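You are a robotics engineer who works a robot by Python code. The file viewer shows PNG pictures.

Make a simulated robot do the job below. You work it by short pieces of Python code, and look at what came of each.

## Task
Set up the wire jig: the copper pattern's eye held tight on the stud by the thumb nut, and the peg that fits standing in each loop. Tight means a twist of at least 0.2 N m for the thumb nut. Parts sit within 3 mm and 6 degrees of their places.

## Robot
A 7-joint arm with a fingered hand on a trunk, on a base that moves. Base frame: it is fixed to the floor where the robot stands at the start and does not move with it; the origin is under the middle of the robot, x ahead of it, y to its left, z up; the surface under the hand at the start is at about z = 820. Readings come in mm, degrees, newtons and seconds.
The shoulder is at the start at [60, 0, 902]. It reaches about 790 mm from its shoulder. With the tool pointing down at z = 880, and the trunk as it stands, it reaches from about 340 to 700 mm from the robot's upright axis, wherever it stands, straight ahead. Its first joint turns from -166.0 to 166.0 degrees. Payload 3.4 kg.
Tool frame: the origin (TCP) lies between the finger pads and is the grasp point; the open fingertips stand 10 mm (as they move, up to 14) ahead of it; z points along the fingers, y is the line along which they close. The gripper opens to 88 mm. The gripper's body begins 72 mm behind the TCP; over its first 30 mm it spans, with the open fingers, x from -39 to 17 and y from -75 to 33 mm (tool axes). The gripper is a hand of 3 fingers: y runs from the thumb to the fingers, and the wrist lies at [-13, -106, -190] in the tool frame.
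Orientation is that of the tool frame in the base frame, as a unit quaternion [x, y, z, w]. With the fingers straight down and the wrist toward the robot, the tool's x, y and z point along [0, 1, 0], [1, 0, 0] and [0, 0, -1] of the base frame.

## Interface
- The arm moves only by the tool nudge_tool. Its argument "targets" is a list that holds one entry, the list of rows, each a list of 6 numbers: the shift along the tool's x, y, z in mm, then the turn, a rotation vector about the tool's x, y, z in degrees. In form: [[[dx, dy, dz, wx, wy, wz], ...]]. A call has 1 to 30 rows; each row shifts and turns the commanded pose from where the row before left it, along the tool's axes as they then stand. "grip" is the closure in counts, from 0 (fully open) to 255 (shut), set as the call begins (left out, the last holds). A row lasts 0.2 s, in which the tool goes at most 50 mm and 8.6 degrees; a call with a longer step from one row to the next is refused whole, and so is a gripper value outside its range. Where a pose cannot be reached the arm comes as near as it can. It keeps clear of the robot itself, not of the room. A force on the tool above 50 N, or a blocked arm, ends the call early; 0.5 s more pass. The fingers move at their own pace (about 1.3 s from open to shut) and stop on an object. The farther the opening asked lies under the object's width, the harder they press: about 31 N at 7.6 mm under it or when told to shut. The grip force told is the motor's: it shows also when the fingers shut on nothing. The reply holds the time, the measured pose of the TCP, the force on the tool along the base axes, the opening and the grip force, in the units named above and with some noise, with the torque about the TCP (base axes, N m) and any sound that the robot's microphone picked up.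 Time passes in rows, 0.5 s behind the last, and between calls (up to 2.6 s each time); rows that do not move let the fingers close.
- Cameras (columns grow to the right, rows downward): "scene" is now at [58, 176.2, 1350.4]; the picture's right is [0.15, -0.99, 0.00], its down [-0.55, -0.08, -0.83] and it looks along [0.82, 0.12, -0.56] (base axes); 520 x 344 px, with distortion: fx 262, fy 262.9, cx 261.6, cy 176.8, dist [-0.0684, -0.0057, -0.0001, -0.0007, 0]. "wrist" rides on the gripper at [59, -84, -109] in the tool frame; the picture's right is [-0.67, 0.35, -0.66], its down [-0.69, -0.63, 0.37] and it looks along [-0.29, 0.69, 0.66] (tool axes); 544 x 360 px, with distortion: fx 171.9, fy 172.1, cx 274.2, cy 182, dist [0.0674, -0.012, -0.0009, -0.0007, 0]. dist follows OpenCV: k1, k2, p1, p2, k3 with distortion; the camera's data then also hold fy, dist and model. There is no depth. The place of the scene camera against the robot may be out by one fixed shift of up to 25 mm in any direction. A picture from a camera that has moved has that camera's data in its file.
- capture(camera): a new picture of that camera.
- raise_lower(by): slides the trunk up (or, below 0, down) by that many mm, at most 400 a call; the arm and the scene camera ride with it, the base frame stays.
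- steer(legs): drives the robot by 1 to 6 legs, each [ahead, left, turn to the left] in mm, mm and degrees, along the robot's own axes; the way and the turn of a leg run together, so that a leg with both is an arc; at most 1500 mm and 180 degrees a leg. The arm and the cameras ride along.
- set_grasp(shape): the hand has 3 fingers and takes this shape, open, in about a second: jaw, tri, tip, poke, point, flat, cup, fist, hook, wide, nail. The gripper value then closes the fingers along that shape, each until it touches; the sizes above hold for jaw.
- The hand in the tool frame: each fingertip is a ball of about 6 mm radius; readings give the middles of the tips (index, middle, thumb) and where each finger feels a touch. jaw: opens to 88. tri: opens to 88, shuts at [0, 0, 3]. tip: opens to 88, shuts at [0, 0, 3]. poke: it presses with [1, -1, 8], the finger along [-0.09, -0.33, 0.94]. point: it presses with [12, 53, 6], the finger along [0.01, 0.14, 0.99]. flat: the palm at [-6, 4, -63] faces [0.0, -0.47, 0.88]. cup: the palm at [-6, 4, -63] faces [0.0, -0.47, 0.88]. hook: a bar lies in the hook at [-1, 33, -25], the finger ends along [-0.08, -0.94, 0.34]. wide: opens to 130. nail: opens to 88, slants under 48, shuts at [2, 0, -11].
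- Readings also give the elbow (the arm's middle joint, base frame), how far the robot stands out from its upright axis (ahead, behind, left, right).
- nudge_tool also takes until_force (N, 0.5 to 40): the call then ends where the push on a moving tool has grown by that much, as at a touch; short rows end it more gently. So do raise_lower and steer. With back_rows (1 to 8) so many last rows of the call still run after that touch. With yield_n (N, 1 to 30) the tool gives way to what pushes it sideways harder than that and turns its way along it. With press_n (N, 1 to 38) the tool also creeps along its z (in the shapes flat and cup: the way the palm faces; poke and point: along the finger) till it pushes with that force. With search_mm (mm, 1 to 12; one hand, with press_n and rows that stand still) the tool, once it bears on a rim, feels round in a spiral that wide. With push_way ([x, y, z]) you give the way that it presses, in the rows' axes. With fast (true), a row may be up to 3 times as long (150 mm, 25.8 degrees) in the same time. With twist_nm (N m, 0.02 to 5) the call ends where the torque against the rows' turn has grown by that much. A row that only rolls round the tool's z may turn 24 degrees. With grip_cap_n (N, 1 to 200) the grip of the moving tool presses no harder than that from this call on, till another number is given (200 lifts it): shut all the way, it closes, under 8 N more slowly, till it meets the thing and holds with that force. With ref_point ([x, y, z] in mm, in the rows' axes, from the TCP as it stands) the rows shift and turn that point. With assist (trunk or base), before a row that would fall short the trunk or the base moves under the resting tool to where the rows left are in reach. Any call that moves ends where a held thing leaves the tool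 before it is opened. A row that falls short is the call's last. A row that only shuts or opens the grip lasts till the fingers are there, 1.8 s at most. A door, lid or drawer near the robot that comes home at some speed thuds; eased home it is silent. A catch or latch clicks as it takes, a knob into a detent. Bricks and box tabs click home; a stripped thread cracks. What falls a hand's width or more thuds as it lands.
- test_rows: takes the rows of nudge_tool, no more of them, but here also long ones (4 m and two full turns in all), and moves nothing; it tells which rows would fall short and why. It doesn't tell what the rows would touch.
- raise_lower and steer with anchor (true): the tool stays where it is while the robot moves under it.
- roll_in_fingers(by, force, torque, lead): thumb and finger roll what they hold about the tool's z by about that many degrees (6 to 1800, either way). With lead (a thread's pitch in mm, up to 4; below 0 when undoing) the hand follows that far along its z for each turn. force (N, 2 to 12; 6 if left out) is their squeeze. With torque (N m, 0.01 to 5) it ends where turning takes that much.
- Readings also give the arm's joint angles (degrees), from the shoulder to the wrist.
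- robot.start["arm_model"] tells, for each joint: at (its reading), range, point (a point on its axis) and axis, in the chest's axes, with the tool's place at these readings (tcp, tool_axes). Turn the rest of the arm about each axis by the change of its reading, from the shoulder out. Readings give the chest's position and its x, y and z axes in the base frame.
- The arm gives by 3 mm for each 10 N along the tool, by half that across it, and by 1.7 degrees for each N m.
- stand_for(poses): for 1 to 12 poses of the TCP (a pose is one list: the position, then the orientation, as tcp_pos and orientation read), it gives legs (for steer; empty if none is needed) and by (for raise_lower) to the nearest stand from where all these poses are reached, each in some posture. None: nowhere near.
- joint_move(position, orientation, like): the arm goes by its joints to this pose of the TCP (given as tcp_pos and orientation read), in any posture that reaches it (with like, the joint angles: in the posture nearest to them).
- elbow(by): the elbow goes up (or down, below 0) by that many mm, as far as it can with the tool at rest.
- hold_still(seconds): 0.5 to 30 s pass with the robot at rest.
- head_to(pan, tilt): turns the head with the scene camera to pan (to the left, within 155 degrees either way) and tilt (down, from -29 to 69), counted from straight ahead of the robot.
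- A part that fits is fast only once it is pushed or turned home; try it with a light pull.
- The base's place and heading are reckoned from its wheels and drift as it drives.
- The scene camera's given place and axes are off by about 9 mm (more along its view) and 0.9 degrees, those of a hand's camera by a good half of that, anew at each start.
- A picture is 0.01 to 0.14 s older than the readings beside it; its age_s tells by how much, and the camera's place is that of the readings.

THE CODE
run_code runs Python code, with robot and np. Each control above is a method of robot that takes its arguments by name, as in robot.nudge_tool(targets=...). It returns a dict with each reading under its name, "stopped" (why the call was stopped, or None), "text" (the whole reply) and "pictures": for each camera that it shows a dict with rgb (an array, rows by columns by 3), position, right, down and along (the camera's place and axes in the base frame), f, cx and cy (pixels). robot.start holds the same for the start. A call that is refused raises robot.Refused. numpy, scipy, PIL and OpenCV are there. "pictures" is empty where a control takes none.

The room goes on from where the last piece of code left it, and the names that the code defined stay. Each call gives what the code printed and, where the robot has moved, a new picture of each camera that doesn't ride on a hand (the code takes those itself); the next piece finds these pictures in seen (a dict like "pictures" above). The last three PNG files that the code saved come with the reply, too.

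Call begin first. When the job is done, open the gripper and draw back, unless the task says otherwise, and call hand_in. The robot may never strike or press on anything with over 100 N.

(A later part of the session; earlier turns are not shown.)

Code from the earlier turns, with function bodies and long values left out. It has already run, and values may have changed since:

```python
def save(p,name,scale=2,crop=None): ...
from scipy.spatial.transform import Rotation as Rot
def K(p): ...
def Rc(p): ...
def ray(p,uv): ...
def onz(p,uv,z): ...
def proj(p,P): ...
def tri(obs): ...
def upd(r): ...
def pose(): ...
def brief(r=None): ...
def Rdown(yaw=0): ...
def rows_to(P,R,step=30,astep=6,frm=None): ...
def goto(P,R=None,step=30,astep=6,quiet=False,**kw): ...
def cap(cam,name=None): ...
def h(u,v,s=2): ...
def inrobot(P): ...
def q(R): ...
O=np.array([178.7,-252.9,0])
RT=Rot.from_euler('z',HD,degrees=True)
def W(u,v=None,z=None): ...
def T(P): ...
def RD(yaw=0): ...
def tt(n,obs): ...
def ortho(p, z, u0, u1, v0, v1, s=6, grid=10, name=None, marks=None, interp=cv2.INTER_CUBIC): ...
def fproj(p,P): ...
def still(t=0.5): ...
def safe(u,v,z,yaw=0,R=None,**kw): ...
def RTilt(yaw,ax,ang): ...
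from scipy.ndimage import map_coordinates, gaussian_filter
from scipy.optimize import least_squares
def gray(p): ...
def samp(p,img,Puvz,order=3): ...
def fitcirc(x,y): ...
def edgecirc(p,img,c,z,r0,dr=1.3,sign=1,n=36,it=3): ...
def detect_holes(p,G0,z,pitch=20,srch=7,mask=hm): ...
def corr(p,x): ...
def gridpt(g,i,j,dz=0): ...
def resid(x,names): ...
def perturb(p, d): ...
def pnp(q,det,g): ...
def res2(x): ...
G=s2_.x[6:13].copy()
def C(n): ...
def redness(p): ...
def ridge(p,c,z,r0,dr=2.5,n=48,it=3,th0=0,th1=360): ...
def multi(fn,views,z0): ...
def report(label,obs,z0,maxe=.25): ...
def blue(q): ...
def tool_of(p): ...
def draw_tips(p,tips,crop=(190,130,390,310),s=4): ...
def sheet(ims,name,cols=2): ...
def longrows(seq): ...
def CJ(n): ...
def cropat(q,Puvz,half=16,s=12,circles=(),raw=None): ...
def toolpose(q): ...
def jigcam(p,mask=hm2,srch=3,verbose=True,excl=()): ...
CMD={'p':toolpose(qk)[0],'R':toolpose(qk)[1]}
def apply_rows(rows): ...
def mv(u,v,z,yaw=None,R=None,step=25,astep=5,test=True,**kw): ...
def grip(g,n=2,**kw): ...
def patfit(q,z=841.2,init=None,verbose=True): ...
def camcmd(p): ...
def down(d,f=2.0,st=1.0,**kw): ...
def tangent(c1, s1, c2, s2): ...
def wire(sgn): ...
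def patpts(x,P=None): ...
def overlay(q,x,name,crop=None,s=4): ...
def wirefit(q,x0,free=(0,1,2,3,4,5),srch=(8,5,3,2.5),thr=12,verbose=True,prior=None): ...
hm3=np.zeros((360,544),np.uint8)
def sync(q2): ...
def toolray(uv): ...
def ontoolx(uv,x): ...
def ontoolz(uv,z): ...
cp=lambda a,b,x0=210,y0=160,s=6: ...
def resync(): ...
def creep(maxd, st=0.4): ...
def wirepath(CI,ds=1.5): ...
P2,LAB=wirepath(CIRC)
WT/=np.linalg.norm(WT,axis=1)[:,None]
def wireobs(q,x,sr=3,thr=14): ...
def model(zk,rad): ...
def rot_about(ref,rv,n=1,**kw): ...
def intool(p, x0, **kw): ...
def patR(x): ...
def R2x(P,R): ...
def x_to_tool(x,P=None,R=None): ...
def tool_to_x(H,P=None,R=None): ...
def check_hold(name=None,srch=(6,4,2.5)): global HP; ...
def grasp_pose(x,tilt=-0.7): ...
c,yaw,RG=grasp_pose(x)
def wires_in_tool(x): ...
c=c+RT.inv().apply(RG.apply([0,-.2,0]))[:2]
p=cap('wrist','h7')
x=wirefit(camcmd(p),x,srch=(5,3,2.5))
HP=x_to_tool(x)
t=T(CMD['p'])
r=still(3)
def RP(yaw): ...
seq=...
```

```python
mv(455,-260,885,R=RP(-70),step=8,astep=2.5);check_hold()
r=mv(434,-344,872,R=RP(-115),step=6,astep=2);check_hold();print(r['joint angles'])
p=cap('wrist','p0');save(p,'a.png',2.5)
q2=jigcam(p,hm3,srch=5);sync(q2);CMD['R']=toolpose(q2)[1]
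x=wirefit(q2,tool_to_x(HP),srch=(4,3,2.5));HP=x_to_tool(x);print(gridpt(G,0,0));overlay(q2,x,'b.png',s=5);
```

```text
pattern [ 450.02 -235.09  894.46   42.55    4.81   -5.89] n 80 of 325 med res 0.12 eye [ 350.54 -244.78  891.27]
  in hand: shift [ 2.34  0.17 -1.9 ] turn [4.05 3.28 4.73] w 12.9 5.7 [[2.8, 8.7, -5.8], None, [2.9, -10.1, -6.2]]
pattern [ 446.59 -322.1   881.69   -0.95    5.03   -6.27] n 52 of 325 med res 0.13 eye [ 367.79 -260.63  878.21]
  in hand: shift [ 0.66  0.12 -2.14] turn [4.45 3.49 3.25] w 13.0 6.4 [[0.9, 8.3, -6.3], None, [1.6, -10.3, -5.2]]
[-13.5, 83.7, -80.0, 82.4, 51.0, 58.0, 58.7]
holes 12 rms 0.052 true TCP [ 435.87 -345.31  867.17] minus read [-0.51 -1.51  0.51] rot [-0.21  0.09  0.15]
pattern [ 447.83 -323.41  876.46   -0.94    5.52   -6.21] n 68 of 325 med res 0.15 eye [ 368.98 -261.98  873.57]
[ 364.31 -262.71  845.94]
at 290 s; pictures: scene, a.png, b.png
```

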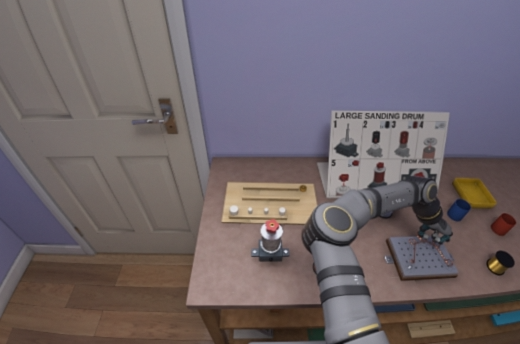

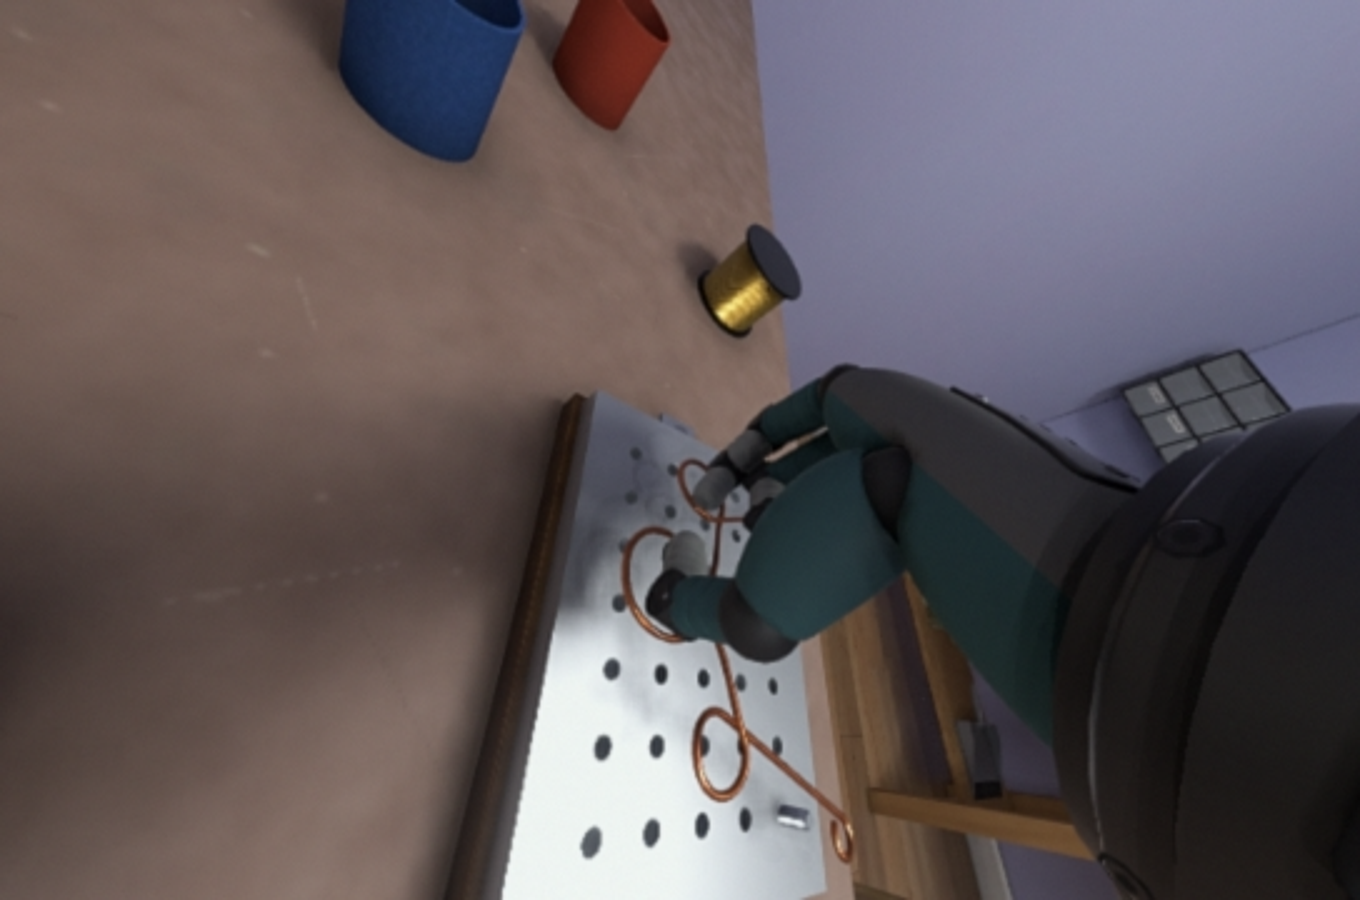

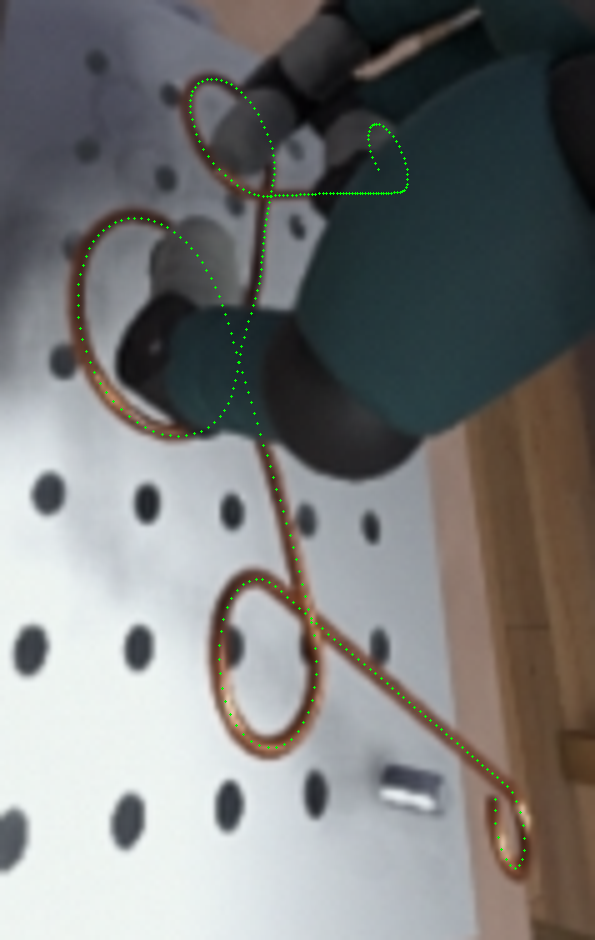

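```python
def wireobs2(q,x,sr=3,wr=1.05):
    a=np.asarray(q['rgb']).astype(float);B=a[...,2];CH=(a[...,0]-a[...,2])/(a.sum(2)+20)
    Pw=O+RT.apply(patpts(x));uv=fproj(q,Pw);Tw=RT.apply(patR(x).apply(WT))
    t=fproj(q,Pw+.3*Tw)-uv;t/=np.linalg.norm(t,axis=1)[:,None];n=np.c_[-t[:,1],t[:,0]]
    view=Pw-q['position'];side=np.cross(view,Tw);side/=np.linalg.norm(side,axis=1)[:,None]
    hw=np.abs(((fproj(q,Pw+wr*side)-uv)*n).sum(1))
    ss=np.arange(-sr,sr+.01,.1)
    def sm(img,o): 
        P=uv[:,None]+(ss[None,:]+o[:,None])[...,None]*n[:,None];return map_coordinates(img,[P[...,1],P[...,0]],order=1,cval=0)
    e=0.6
    gl=sm(B,-hw-e)-sm(B,-hw+e);gr=sm(B,hw+e)-sm(B,hw-e)
    ch=sm(CH,0*hw)-.5*(sm(CH,-hw-2.5)+sm(CH,hw+2.5))
    sc=np.sqrt(np.clip(gl,0,None)*np.clip(gr,0,None))*(ch>.04)
    sc=gaussian_filter(sc,(0,2));k=sc.argmax(1);i=np.arange(len(k))
    inb=(uv[:,0]>5)&(uv[:,0]<539)&(uv[:,1]>5)&(uv[:,1]<355)
    ok=(sc[i,k]>9)&inb&(k>0)&(k<len(ss)-1)
    # centre = mean of the two steepest edges
    off=ss[k].copy()
    for j in np.where(ok)[0]:
        lo,hi=max(k[j]-7,0),min(k[j]+8,len(ss))
        wl=np.clip(gl[j,lo:hi]-.7*gl[j,lo:hi].max(),0,None);wr_=np.clip(gr[j,lo:hi]-.7*gr[j,lo:hi].max(),0,None)
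        off[j]=.5*((wl*ss[lo:hi]).sum()/wl.sum()+(wr_*ss[lo:hi]).sum()/wr_.sum())
    return uv+off[:,None]*n,n,ok
def wirefit2(q,x0,free=(0,1,2,3,4,5),srch=(5,3,2,1.5),verbose=True):
    x=np.array(x0,float);free=list(free)
    for sr in srch:
        tg,n,ok=wireobs2(q,x,sr)
        def f(y):
            xx=x.copy();xx[free]=y;return ((fproj(q,O+RT.apply(patpts(xx)))-tg)*n).sum(1)[ok]
        s=least_squares(f,x[free],loss='cauchy',f_scale=.25 if sr<4 else 1.);x[free]=s.x
    if verbose: print('pattern',x,'n',ok.sum(),'med res %.2f'%np.median(np.abs(s.fun)),'eye',patpts(x,[0,0,-.7])[0])
    return x
for x0 in [x,np.r_[x[:2],874.5,x[3],3,-2]]:
    x2=wirefit2(q2,x0)
overlay(q2,x2,'b.png',s=6);
CMDs=dict(CMD);print(wires_in_tool(x2))
```

```text
pattern [ 448.36 -323.71  876.47   -1.13    6.25   -6.62] n 202 med res 0.11 eye [ 369.79 -261.93  873.09]
pattern [ 448.36 -323.7   876.47   -1.11    6.24   -6.64] n 205 med res 0.11 eye [ 369.78 -261.94  873.06]
[array([ 1.62, -9.29, -6.1 ]), array([ 0.73,  7.35, -5.63])]
at 290 s; pictures: b.png
```

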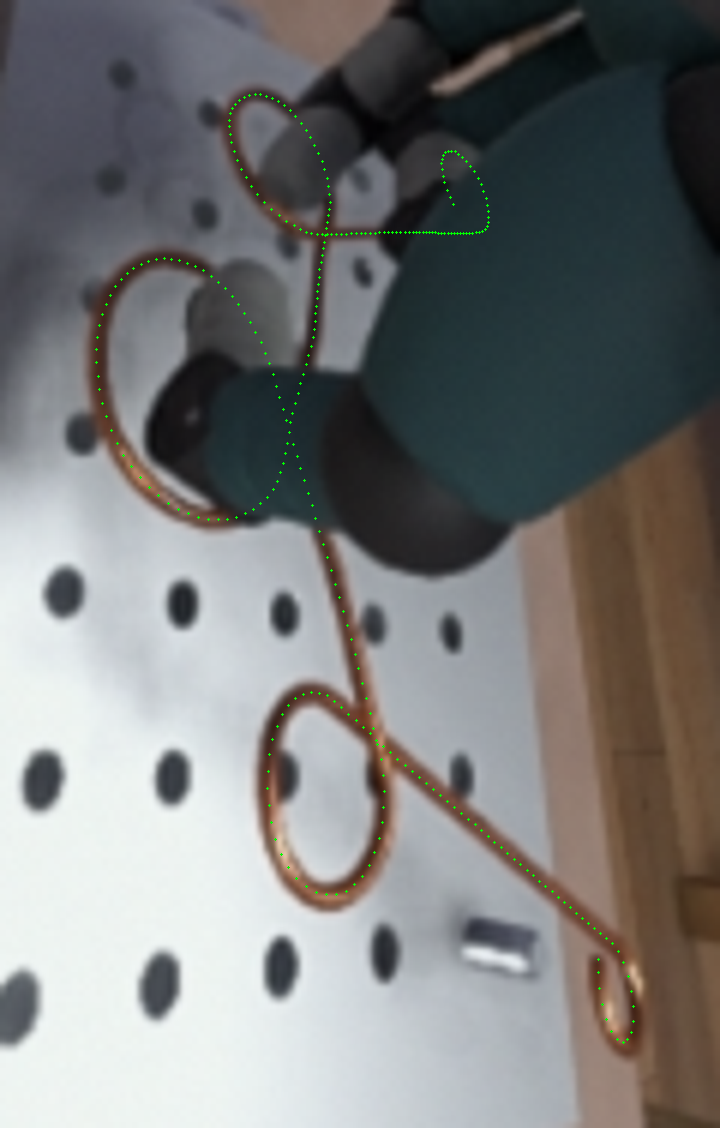

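```python
HP=x_to_tool(x2)
def target_x(hh,yaw=0):
    R=Rot.from_rotvec(np.radians(G[3:6]))*Rot.from_euler('z',yaw,degrees=True)
    return R2x(G[:3]+R.apply([80,-60,1.8+hh]),R)
def tool_for(x,H):
    R=RT*patR(x)*H[1].inv();return T(W(x[:3])-R.apply(H[0])),R
def look_place(name='b.png',s=6):
    global HP
    r=still();p=cap('wrist');q2=jigcam(p,hm3,srch=3);CMD['p'],CMD['R']=toolpose(q2)
    x=wirefit2(q2,tool_to_x(HP));HP=x_to_tool(x)
    print('eye - stud',patpts(x,[0,0,-.7])[0]-gridpt(G,0,0),'wires',wires_in_tool(x),r['grip_width'],r['gripper_force'],r.get('touch'),r['mean force'])
    if name: overlay(q2,x,name,s=s)
    return q2,x
t,R=tool_for(target_x(19),HP);print(t,np.degrees((RD(-116.4).inv()*R).as_rotvec()))
r=mv(*t,R=R,step=2,astep=1);print(r['joint angles'])
q2,x=look_place()
```

```text
[ 431.67 -345.16  861.14] [-8.79 -3.34 -2.93]
[-16.1, 89.4, -81.9, 81.0, 46.5, 58.3, 62.8]
holes 11 rms 0.043 true TCP [ 431.   -345.64  860.98] minus read [-0.48 -2.34  1.27] rot [-0.04  0.14  0.05]
pattern [ 442.59 -322.05  864.4     2.23   -2.6     1.9 ] n 201 med res 0.15 eye [ 360.29 -265.25  863.63]
eye - stud [-4.02 -2.54 17.68] wires [array([ 0.71, -9.75, -4.94]), array([ 0.42,  6.91, -5.48])] 12.6 6.0 [[-0.3, 8.6, -5.9], None, [1.9, -10.5, -5.6]] [0.43, -0.13, -0.64]
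at 293 s; pictures: scene, b.png
```

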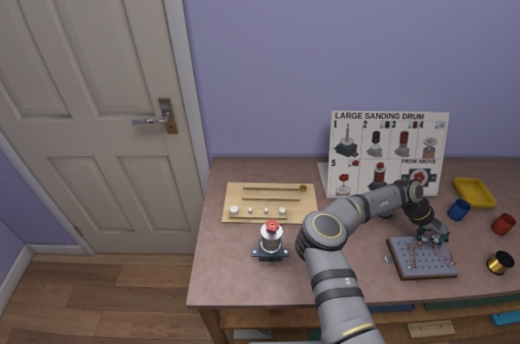

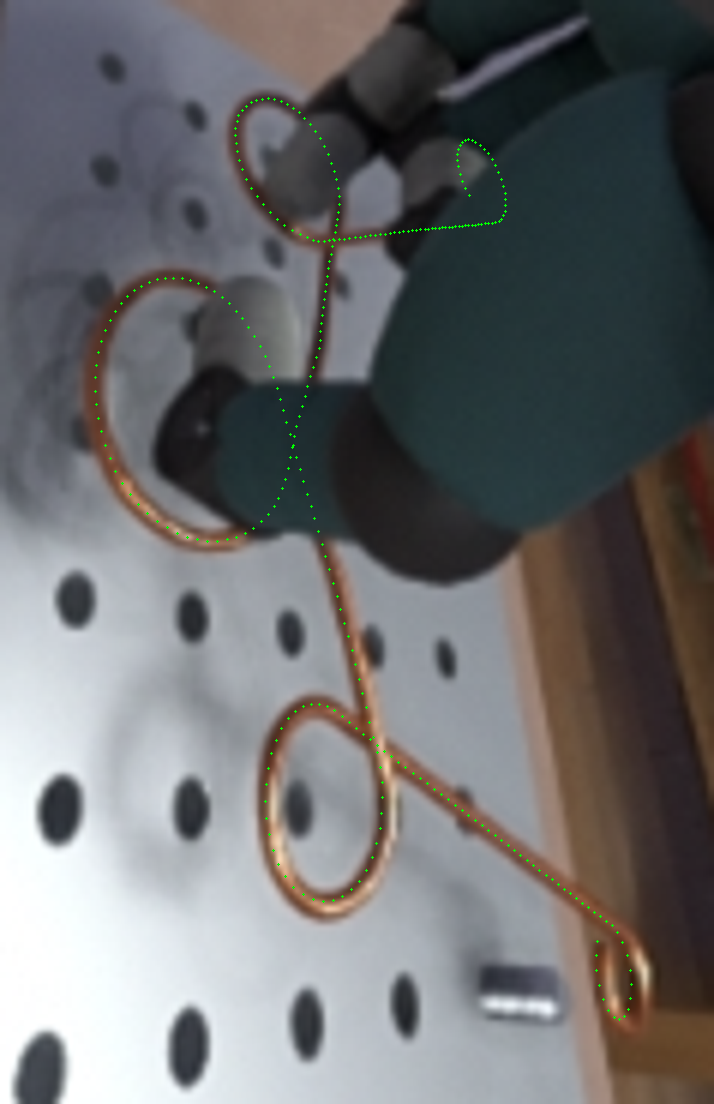

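```python
def wirefit3(q,x0,verbose=True):
    x=wirefit2(q,x0,srch=(5,3),verbose=False)
    wgt=np.where(LAB=='eye',2.,1.)
    for sr,fs in [(3,1.0),(2,.6),(1.5,.4),(1.5,.3)]:
        tg,n,ok=wireobs2(q,x,sr)
        s=least_squares(lambda y:(((fproj(q,O+RT.apply(patpts(y)))-tg)*n).sum(1)*wgt)[ok],x,loss='soft_l1',f_scale=fs);x=s.x
    if verbose: print('pattern',x,'n',ok.sum(),'eye n',ok[LAB=='eye'].sum(),'med res %.2f'%np.median(np.abs(s.fun)),'eye-stud',patpts(x,[0,0,-.7])[0]-gridpt(G,0,0))
    return x
for x0 in [x,target_x(19),target_x(21),target_x(17)]: x3=wirefit3(q2,x0)
p=cap('wrist');q2=jigcam(p,hm3);x3=wirefit3(q2,x3);overlay(q2,x3,'b.png',s=6)
def eyecrop(q,x,name,half=22,s=16):
    c=gridpt(G,0,0);e=patpts(x,[0,0,-.7])[0]
    im=cropat(q,(c+[0,0,12]+e)/2,half,s,circles=[(*c,3),(*(c+[0,0,12]),2.1),(*e,4.78,(0,255,0))]);im.save(name)
eyecrop(q2,x3,'a.png')
upd(robot.head_to(pan=-45,tilt=50));ps2=cap('scene');save(ps2,'c.png',8,(190,110,330,230))
```

```text
pattern [ 442.73 -321.96  864.53    2.24   -2.61    1.8 ] n 201 eye n 12 med res 0.18 eye-stud [-3.88 -2.46 17.67]
pattern [ 442.73 -321.96  864.53    2.24   -2.61    1.8 ] n 201 eye n 12 med res 0.18 eye-stud [-3.88 -2.46 17.67]
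pattern [ 442.73 -321.96  864.53    2.24   -2.61    1.8 ] n 201 eye n 12 med res 0.18 eye-stud [-3.88 -2.46 17.67]
pattern [ 442.73 -321.96  864.53    2.24   -2.61    1.8 ] n 201 eye n 12 med res 0.18 eye-stud [-3.88 -2.46 17.67]
holes 11 rms 0.045 true TCP [ 430.98 -345.65  860.92] minus read [-0.49 -2.35  1.21] rot [-0.    0.13  0.05]
pattern [ 442.85 -321.95  864.62    2.13   -2.49    1.67] n 200 eye n 13 med res 0.18 eye-stud [-3.66 -2.29 17.71]
at 294 s; pictures: scene, b.png, a.png, c.png
```

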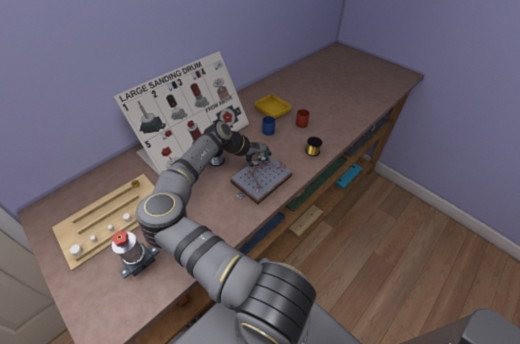

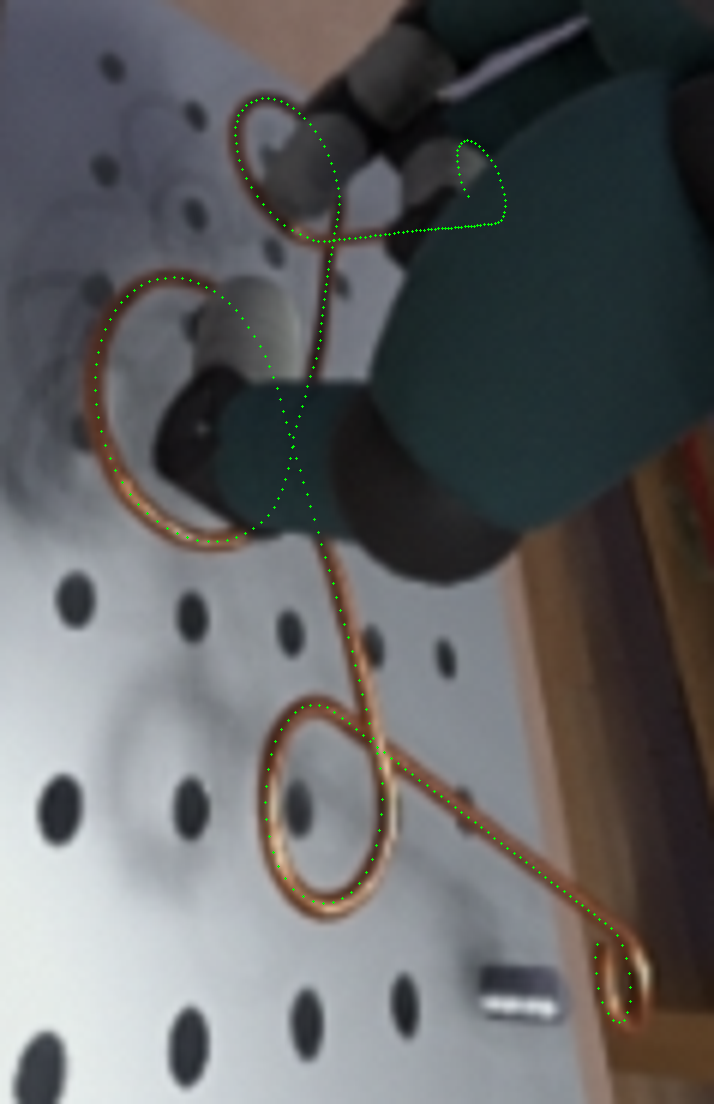

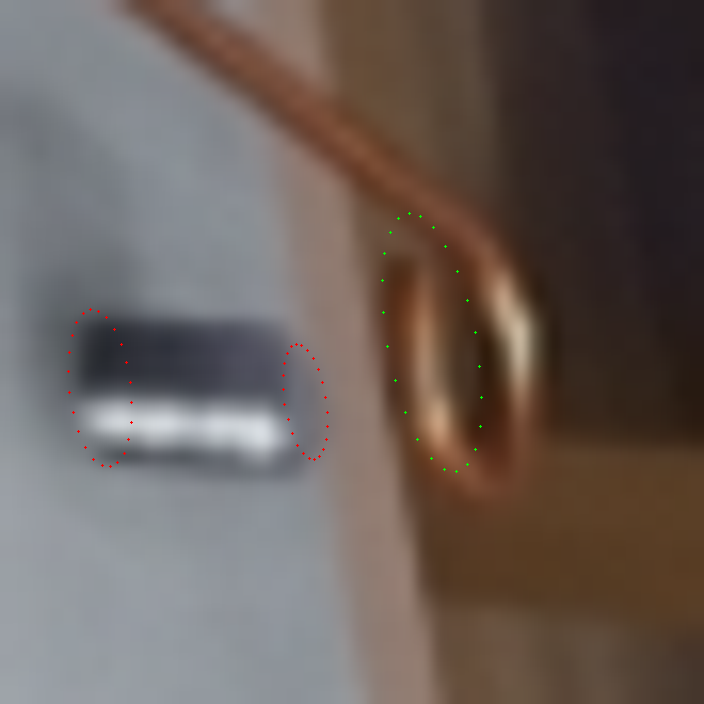

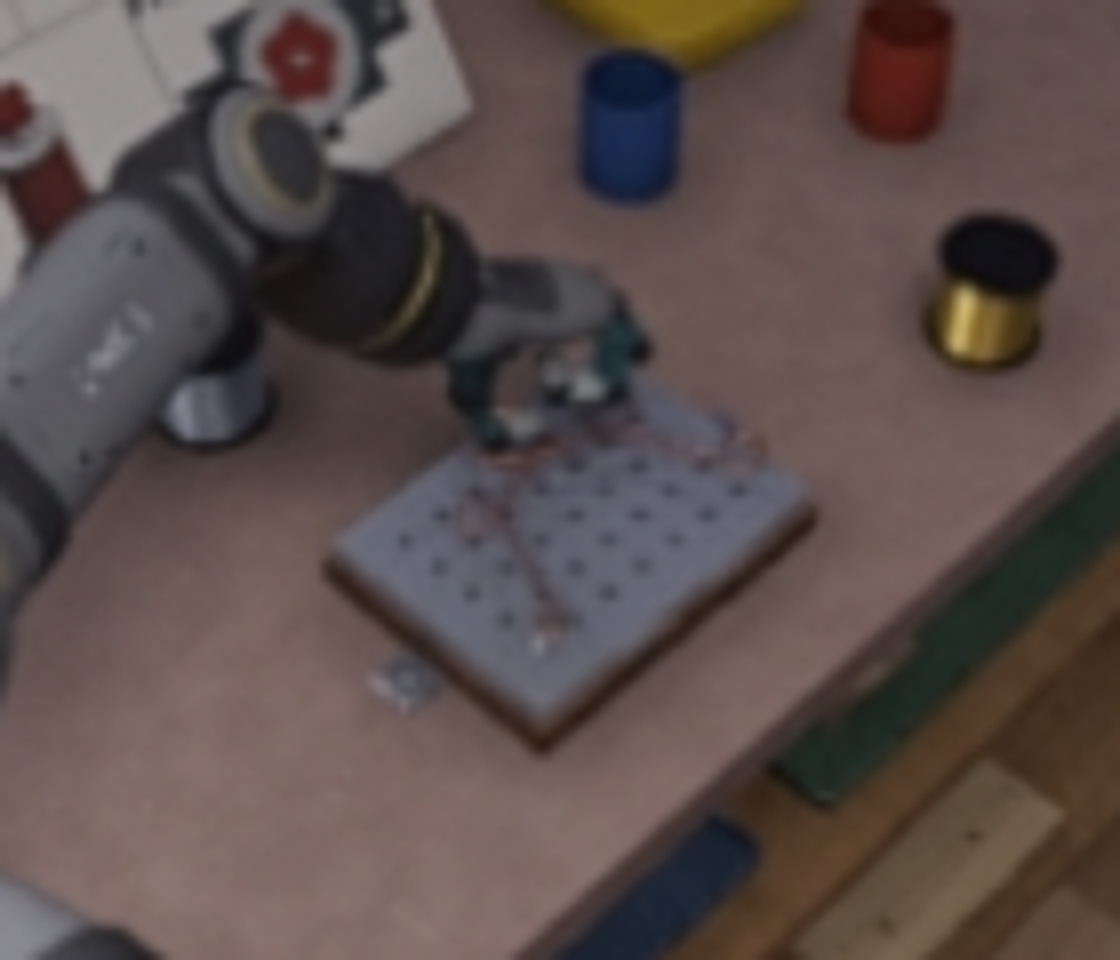

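```python
def wireobs3(q,x,sr):
    tg,n,ok=wireobs2(q,x,sr)
    a=np.asarray(q['rgb']).astype(float);uv=fproj(q,O+RT.apply(patpts(x)))
    def at(img,o): P=uv+o*n;return map_coordinates(img,[P[:,1],P[:,0]],order=1,cval=0)
    BR=a[...,2]-a[...,0]
    plate=(at(BR,4.5)>-6)&(at(BR,-4.5)>-6)&(at(a[...,2],4.5)>65)&(at(a[...,2],-4.5)>65)
    R_=gaussian_filter(a[...,0]-.5*a[...,1],.4)
    ss=np.arange(-sr-2.5,sr+2.51,.1);P=uv[:,None]+ss[None,:,None]*n[:,None];I=map_coordinates(R_,[P[...,1],P[...,0]],order=1,cval=0)
    ok2=np.zeros(len(uv),bool);tg2=uv.copy()
    for i in np.where(~plate&np.isin(LAB,['eye','L0']))[0]:
        k=np.where(np.abs(ss)<=sr,I[i],-99).argmax();b=max(I[i,:k+1].min(),I[i,k:].min())
        if I[i,k]-b<12 or b>50: continue
        lv=.6*b+.4*I[i,k];j0=j1=k
        while I[i,j0]>lv: j0-=1
        while I[i,j1]>lv: j1+=1
        tg2[i]=uv[i]+n[i]*(ss[j0]+ss[j1])/2;ok2[i]=True
    return np.where(plate[:,None],tg,tg2),n,np.where(plate,ok,ok2)
def wirefit3(q,x0,verbose=True,free=(0,1,2,3,4,5)):
    x=np.array(x0,float);free=list(free)
    for sr,fs in [(5,1.5),(3,1.0),(2,.5),(2,.3),(1.5,.25)]:
        tg,n,ok=wireobs3(q,x,sr)
        def f(y):
            xx=x.copy();xx[free]=y;return (((fproj(q,O+RT.apply(patpts(xx)))-tg)*n).sum(1))[ok]
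        s=least_squares(f,x[free],loss='cauchy',f_scale=fs);x[free]=s.x
    if verbose: print('pattern',x,'n',ok.sum(),'eye n',ok[LAB=='eye'].sum(),'med res %.2f'%np.median(np.abs(s.fun)),'eye-stud',patpts(x,[0,0,-.7])[0]-gridpt(G,0,0))
    return x
for x0 in [x3,target_x(19),target_x(21),target_x(17)]: x4=wirefit3(q2,x0)
overlay(q2,x4,'b.png',s=6);eyecrop(q2,x4,'a.png')
```

```text
pattern [ 442.69 -322.05  864.45    2.12   -2.47    2.07] n 130 eye n 3 med res 0.12 eye-stud [-3.8  -2.36 18.12]
pattern [ 442.69 -322.05  864.45    2.12   -2.47    2.07] n 130 eye n 3 med res 0.12 eye-stud [-3.8  -2.36 18.11]
pattern [ 442.69 -322.05  864.45    2.12   -2.47    2.07] n 130 eye n 3 med res 0.12 eye-stud [-3.8  -2.36 18.11]
pattern [ 442.69 -322.05  864.45    2.12   -2.47    2.07] n 130 eye n 3 med res 0.12 eye-stud [-3.8  -2.36 18.11]
at 294 s; pictures: b.png, a.png
```

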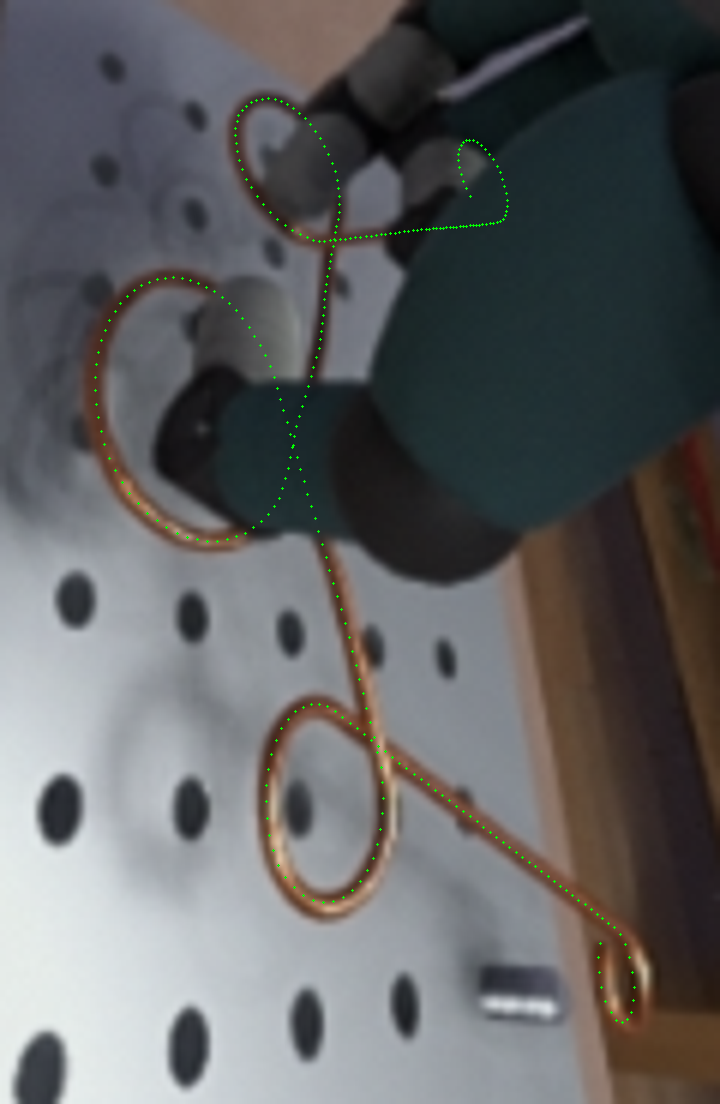

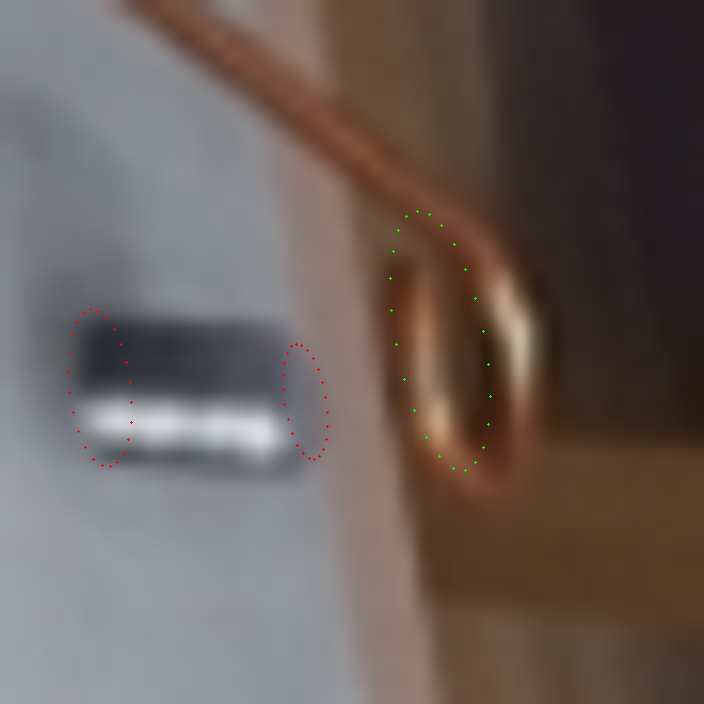

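```python
def crop_origin(q,x,half=22):
    c=gridpt(G,0,0);e=patpts(x,[0,0,-.7])[0];uv=fproj(q,W((c+[0,0,12]+e)/2))[0];return np.array([int(uv[0])-half,int(uv[1])-half])
eye_uv=crop_origin(q2,x4)+np.array([467,355])/16-.5
def fit_eye(q,x0,eye_uv,w=5):
    x=np.array(x0)
    for it in range(3):
        tg,n,ok=wireobs3(q,x,2.5);ok&=LAB!='eye'
        def f(y):
            e=(((fproj(q,O+RT.apply(patpts(y)))-tg)*n).sum(1))[ok];e=np.sign(e)*np.sqrt(np.log1p((e/.3)**2))*.3
            return np.r_[e,w*(fproj(q,W(patpts(y,[0,0,-.7])[0]))[0]-eye_uv)]
        s=least_squares(f,x);x=s.x
    print(x,'eye-stud',patpts(x,[0,0,-.7])[0]-gridpt(G,0,0),'rms',np.sqrt(np.mean(s.fun[:-2]**2)),s.fun[-2:]/max(w,1e-9))
    for l in dict.fromkeys(LAB):
        m=(LAB==l)[ok]
        if m.any(): print('  ',l,m.sum(),np.round(s.fun[:-2][m].mean(),2),np.round(s.fun[:-2][m].std(),2))
    return x
x5=fit_eye(q2,x4,eye_uv,0.01);x5=fit_eye(q2,x4,eye_uv,4);overlay(q2,x5,'b.png',s=6)
print(T(q2['position']))
```

```text
[ 442.72 -322.02  864.49    2.16   -2.51    1.99] eye-stud [-3.81 -2.39 17.99] rms 0.21340314358992318 [-1.79 -1.13]
   L0 18 -0.06 0.24
   small 29 -0.07 0.3
   L1 11 0.12 0.29
   big 34 0.02 0.12
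   L2 15 0.08 0.13
   med 15 0.05 0.06
   L3 8 -0.04 0.12
[ 443.   -321.95  864.71    1.83   -2.05    2.65] eye-stud [-3.18 -1.82 19.62] rms 0.23828730647167445 [-0.07  0.03]
   L0 16 0.07 0.24
   small 29 0.0 0.32
   L1 10 0.27 0.22
   big 34 0.11 0.12
   L2 15 0.23 0.1
   med 16 0.02 0.08
   L3 8 0.05 0.13
[ 534.06 -277.97  953.49]
at 294 s; pictures: b.png
```

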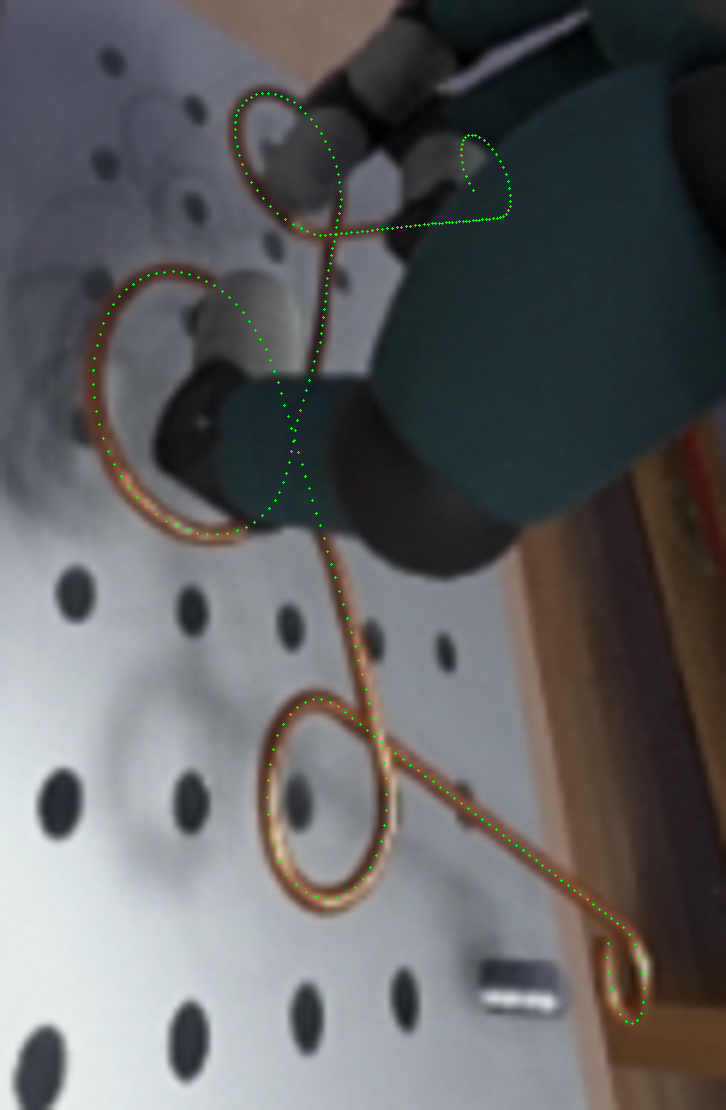

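```python
CMD['p'],CMD['R']=toolpose(q2);x=x5.copy();HP=x_to_tool(x)
def shift_pattern(x,eye_target,dyaw):
    R=Rot.from_euler('z',dyaw,degrees=True)*patR(x);P=np.array(eye_target)-R.apply([-80,60,-.7]);return R2x(P,R)
xt=shift_pattern(x,gridpt(G,0,0)+[0.1,0.1,15.5],-1.5)
t,R=tool_for(xt,HP);print(t,T(CMD['p']))
mv(*t,R=R,step=1.2,astep=.4)
def look_place(name='b.png',s=6):
    global HP
    r=still();p=cap('wrist');q2=jigcam(p,hm3,srch=3);CMD['p'],CMD['R']=toolpose(q2)
    x=wirefit3(q2,tool_to_x(HP));HP=x_to_tool(x)
    print('wires',wires_in_tool(x),r['grip_width'],r['gripper_force'],r.get('touch'),r['mean force'])
    if name: overlay(q2,x,name,s=s)
    eyecrop(q2,x,'a.png')
    return q2,x
q2,x=look_place()
```

```text
[ 432.12 -345.54  856.8 ] [ 430.98 -345.65  860.92]
holes 11 rms 0.057 true TCP [ 431.83 -345.03  856.6 ] minus read [-0.46 -2.51  0.78] rot [0.02 0.09 0.06]
pattern [ 444.91 -322.2   860.35   -0.27   -1.85    1.97] n 136 eye n 0 med res 0.09 eye-stud [ 0.88  0.88 14.51]
wires [array([ 1.43, -9.71, -5.12]), array([ 0.78,  6.95, -5.49])] 12.6 6.0 [[0.2, 8.0, -6.3], None, [2.0, -11.1, -6.5]] [0.23, 0.47, -0.39]
at 296 s; pictures: scene, b.png, a.png
```

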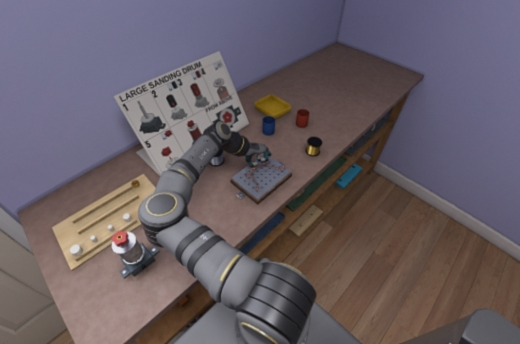

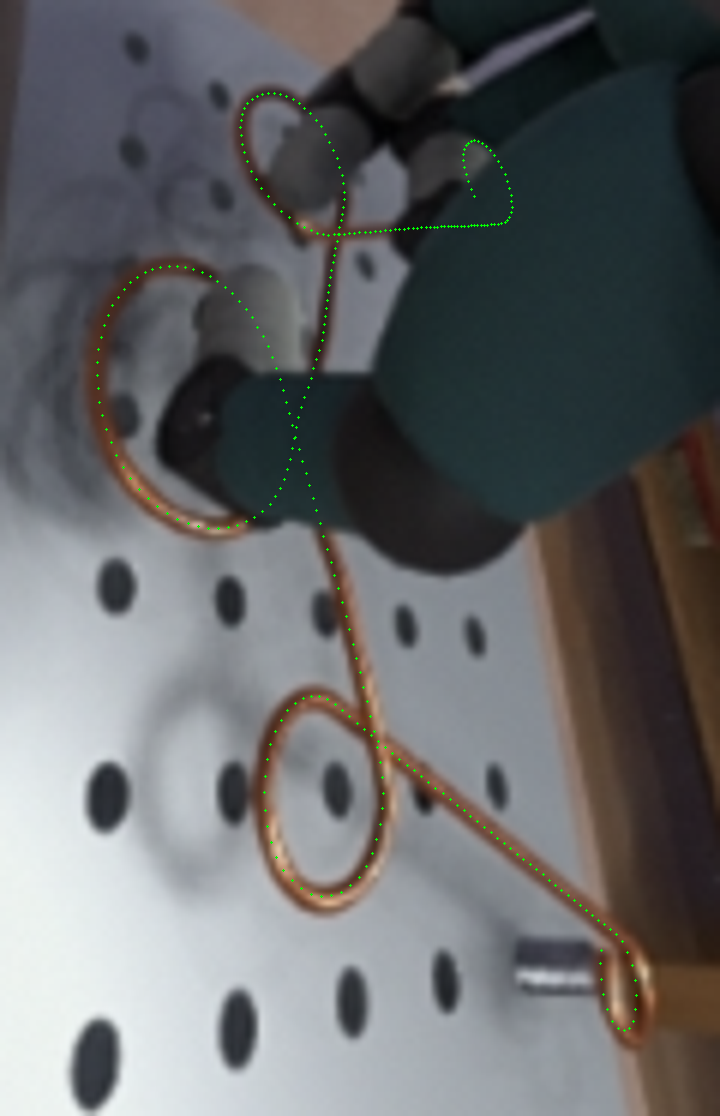

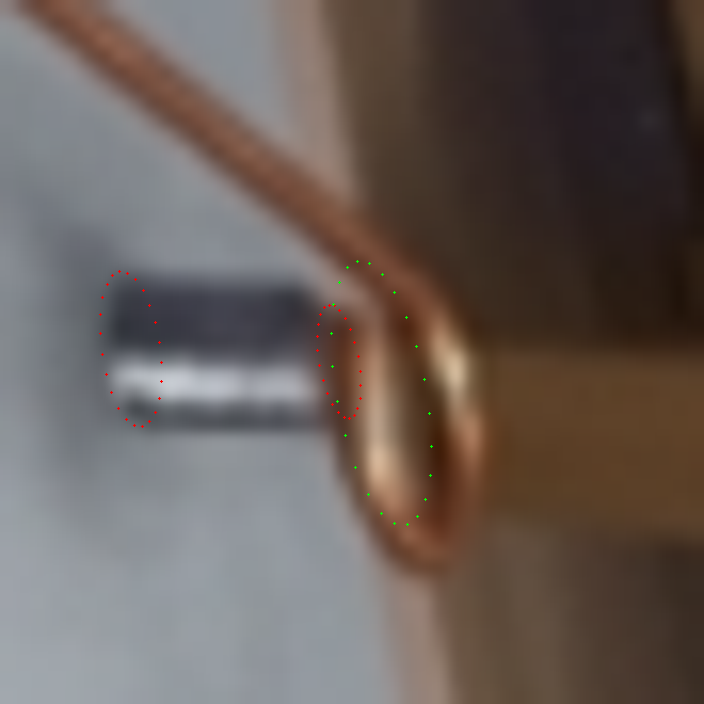

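```python
eye_uv=crop_origin(q2,x)+np.array([408,410])/16-.5
x5=fit_eye(q2,x,eye_uv,4);HP=x_to_tool(x5)
for hh in [13,14,15,16,17]: print(hh,T(onz(q2,eye_uv,G[2]+hh))-gridpt(G,0,0))
```

```text
[ 445.29 -322.16  860.54   -0.65   -1.48    2.66] eye-stud [ 1.69  1.47 16.07] rms 0.24402540513256524 [-0.06  0.03]
   L0 24 0.12 0.25
   small 28 0.01 0.28
   L1 11 0.15 0.26
   big 32 0.12 0.2
   L2 14 0.21 0.09
   med 22 0.04 0.17
   L3 9 -0.03 0.18
13 [-4.47  2.12 13.  ]
14 [-2.5   1.91 14.  ]
15 [-0.53  1.69 15.  ]
16 [ 1.43  1.48 16.  ]
17 [ 3.4   1.26 17.  ]
at 296 s; pictures: none, as the robot has not moved
```

```python
t=T(CMD['p'])+[-1.3,-1.5,-1];mv(*t,step=1,test=False)
t=t+[0,0,-5];mv(*t,step=.7,test=False)
q2,x=look_place()
```

```text
holes 8 rms 0.080 true TCP [ 430.28 -346.57  851.11] minus read [-1.04 -2.6   0.21] rot [-0.19 -0.01  0.11]
pattern [ 443.3  -323.84  854.67   -0.45   -2.02    2.16] n 139 eye n 4 med res 0.12 eye-stud [-0.55 -0.52  8.93]
wires [array([ 1.39, -9.6 , -5.  ]), array([ 0.69,  7.06, -5.4 ])] 12.6 5.9 [[0.6, 8.6, -6.4], None, [2.0, -10.9, -6.0]] [-0.08, 0.3, 0.33]
at 300 s; pictures: scene, b.png, a.png
```

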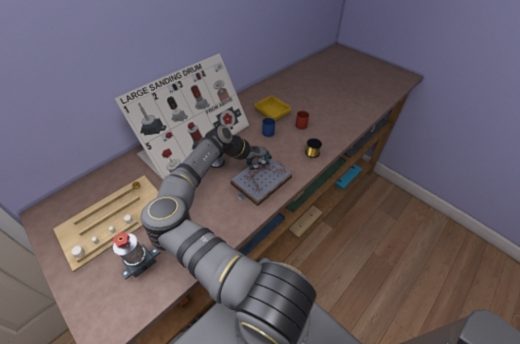

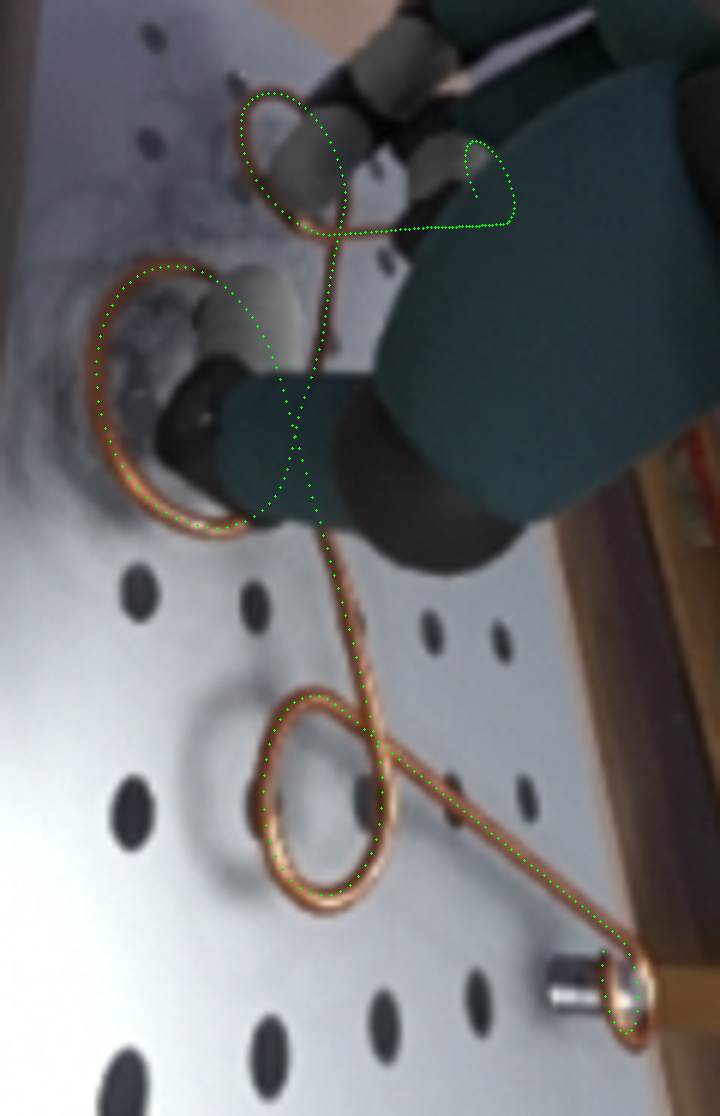

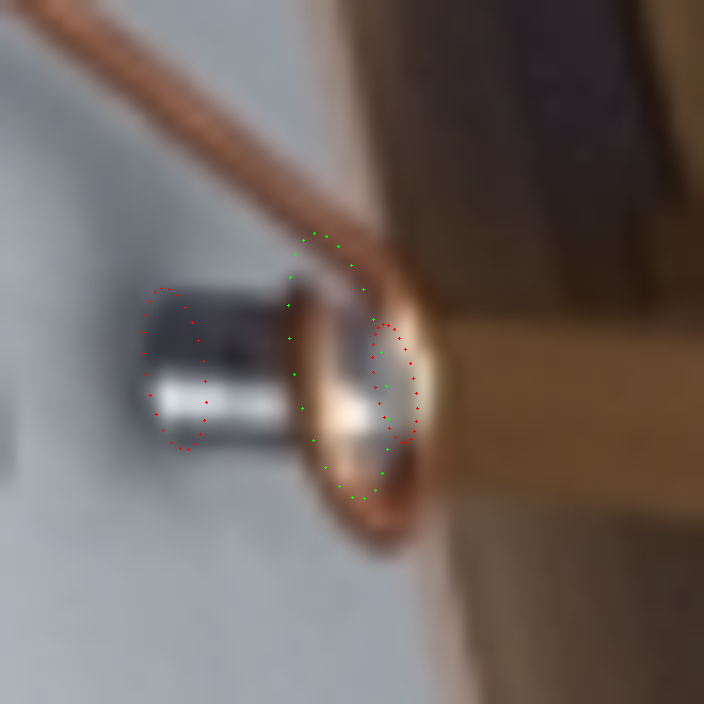

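```python
xt=shift_pattern(x,patpts(x,[0,0,-.7])[0]+[0.1,0,-3.5],0.6)
t,R=tool_for(xt,HP);mv(*t,R=R,step=.7,test=False)
q2,x=look_place()
t=T(CMD['p'])+[0,0,-(x[2]-848.1)];print(t);r=mv(*t,step=.7,test=False);print(r['force'])
q2,x=look_place()
```

```text
holes 5 rms 0.029 true TCP [ 431.16 -345.21  847.9 ] minus read [-0.51 -2.3   1.49] rot [-0.09  0.08  0.07]
pattern [ 444.   -322.29  851.57    0.14   -1.82    2.02] n 126 eye n 6 med res 0.11 eye-stud [-0.46  0.22  5.83]
wires [array([ 1.4 , -9.68, -5.05]), array([ 0.73,  6.98, -5.38])] 12.7 6.5 [[1.9, 8.9, -6.3], None, [2.3, -11.4, -6.5]] [0.13, 0.17, 0.1]
[ 431.16 -345.21  844.43]
[0.8, -0.2, -0.4]
holes 8 rms 0.047 true TCP [ 431.07 -344.96  844.26] minus read [-0.49 -1.73 -0.63] rot [-0.12 -0.01  0.01]
pattern [ 444.01 -322.32  849.21    0.05    0.42    1.4 ] n 117 eye n 6 med res 0.13 eye-stud [-0.33  0.33  4.96]
wires [array([ 1.52, -9.4 , -5.68]), array([ 0.87,  7.26, -5.36])] 13.1 6.3 [[1.0, 7.2, -5.7], None, [2.9, -10.4, -6.3]] [0.15, -0.03, -0.18]
at 303 s; pictures: scene, b.png, a.png
```

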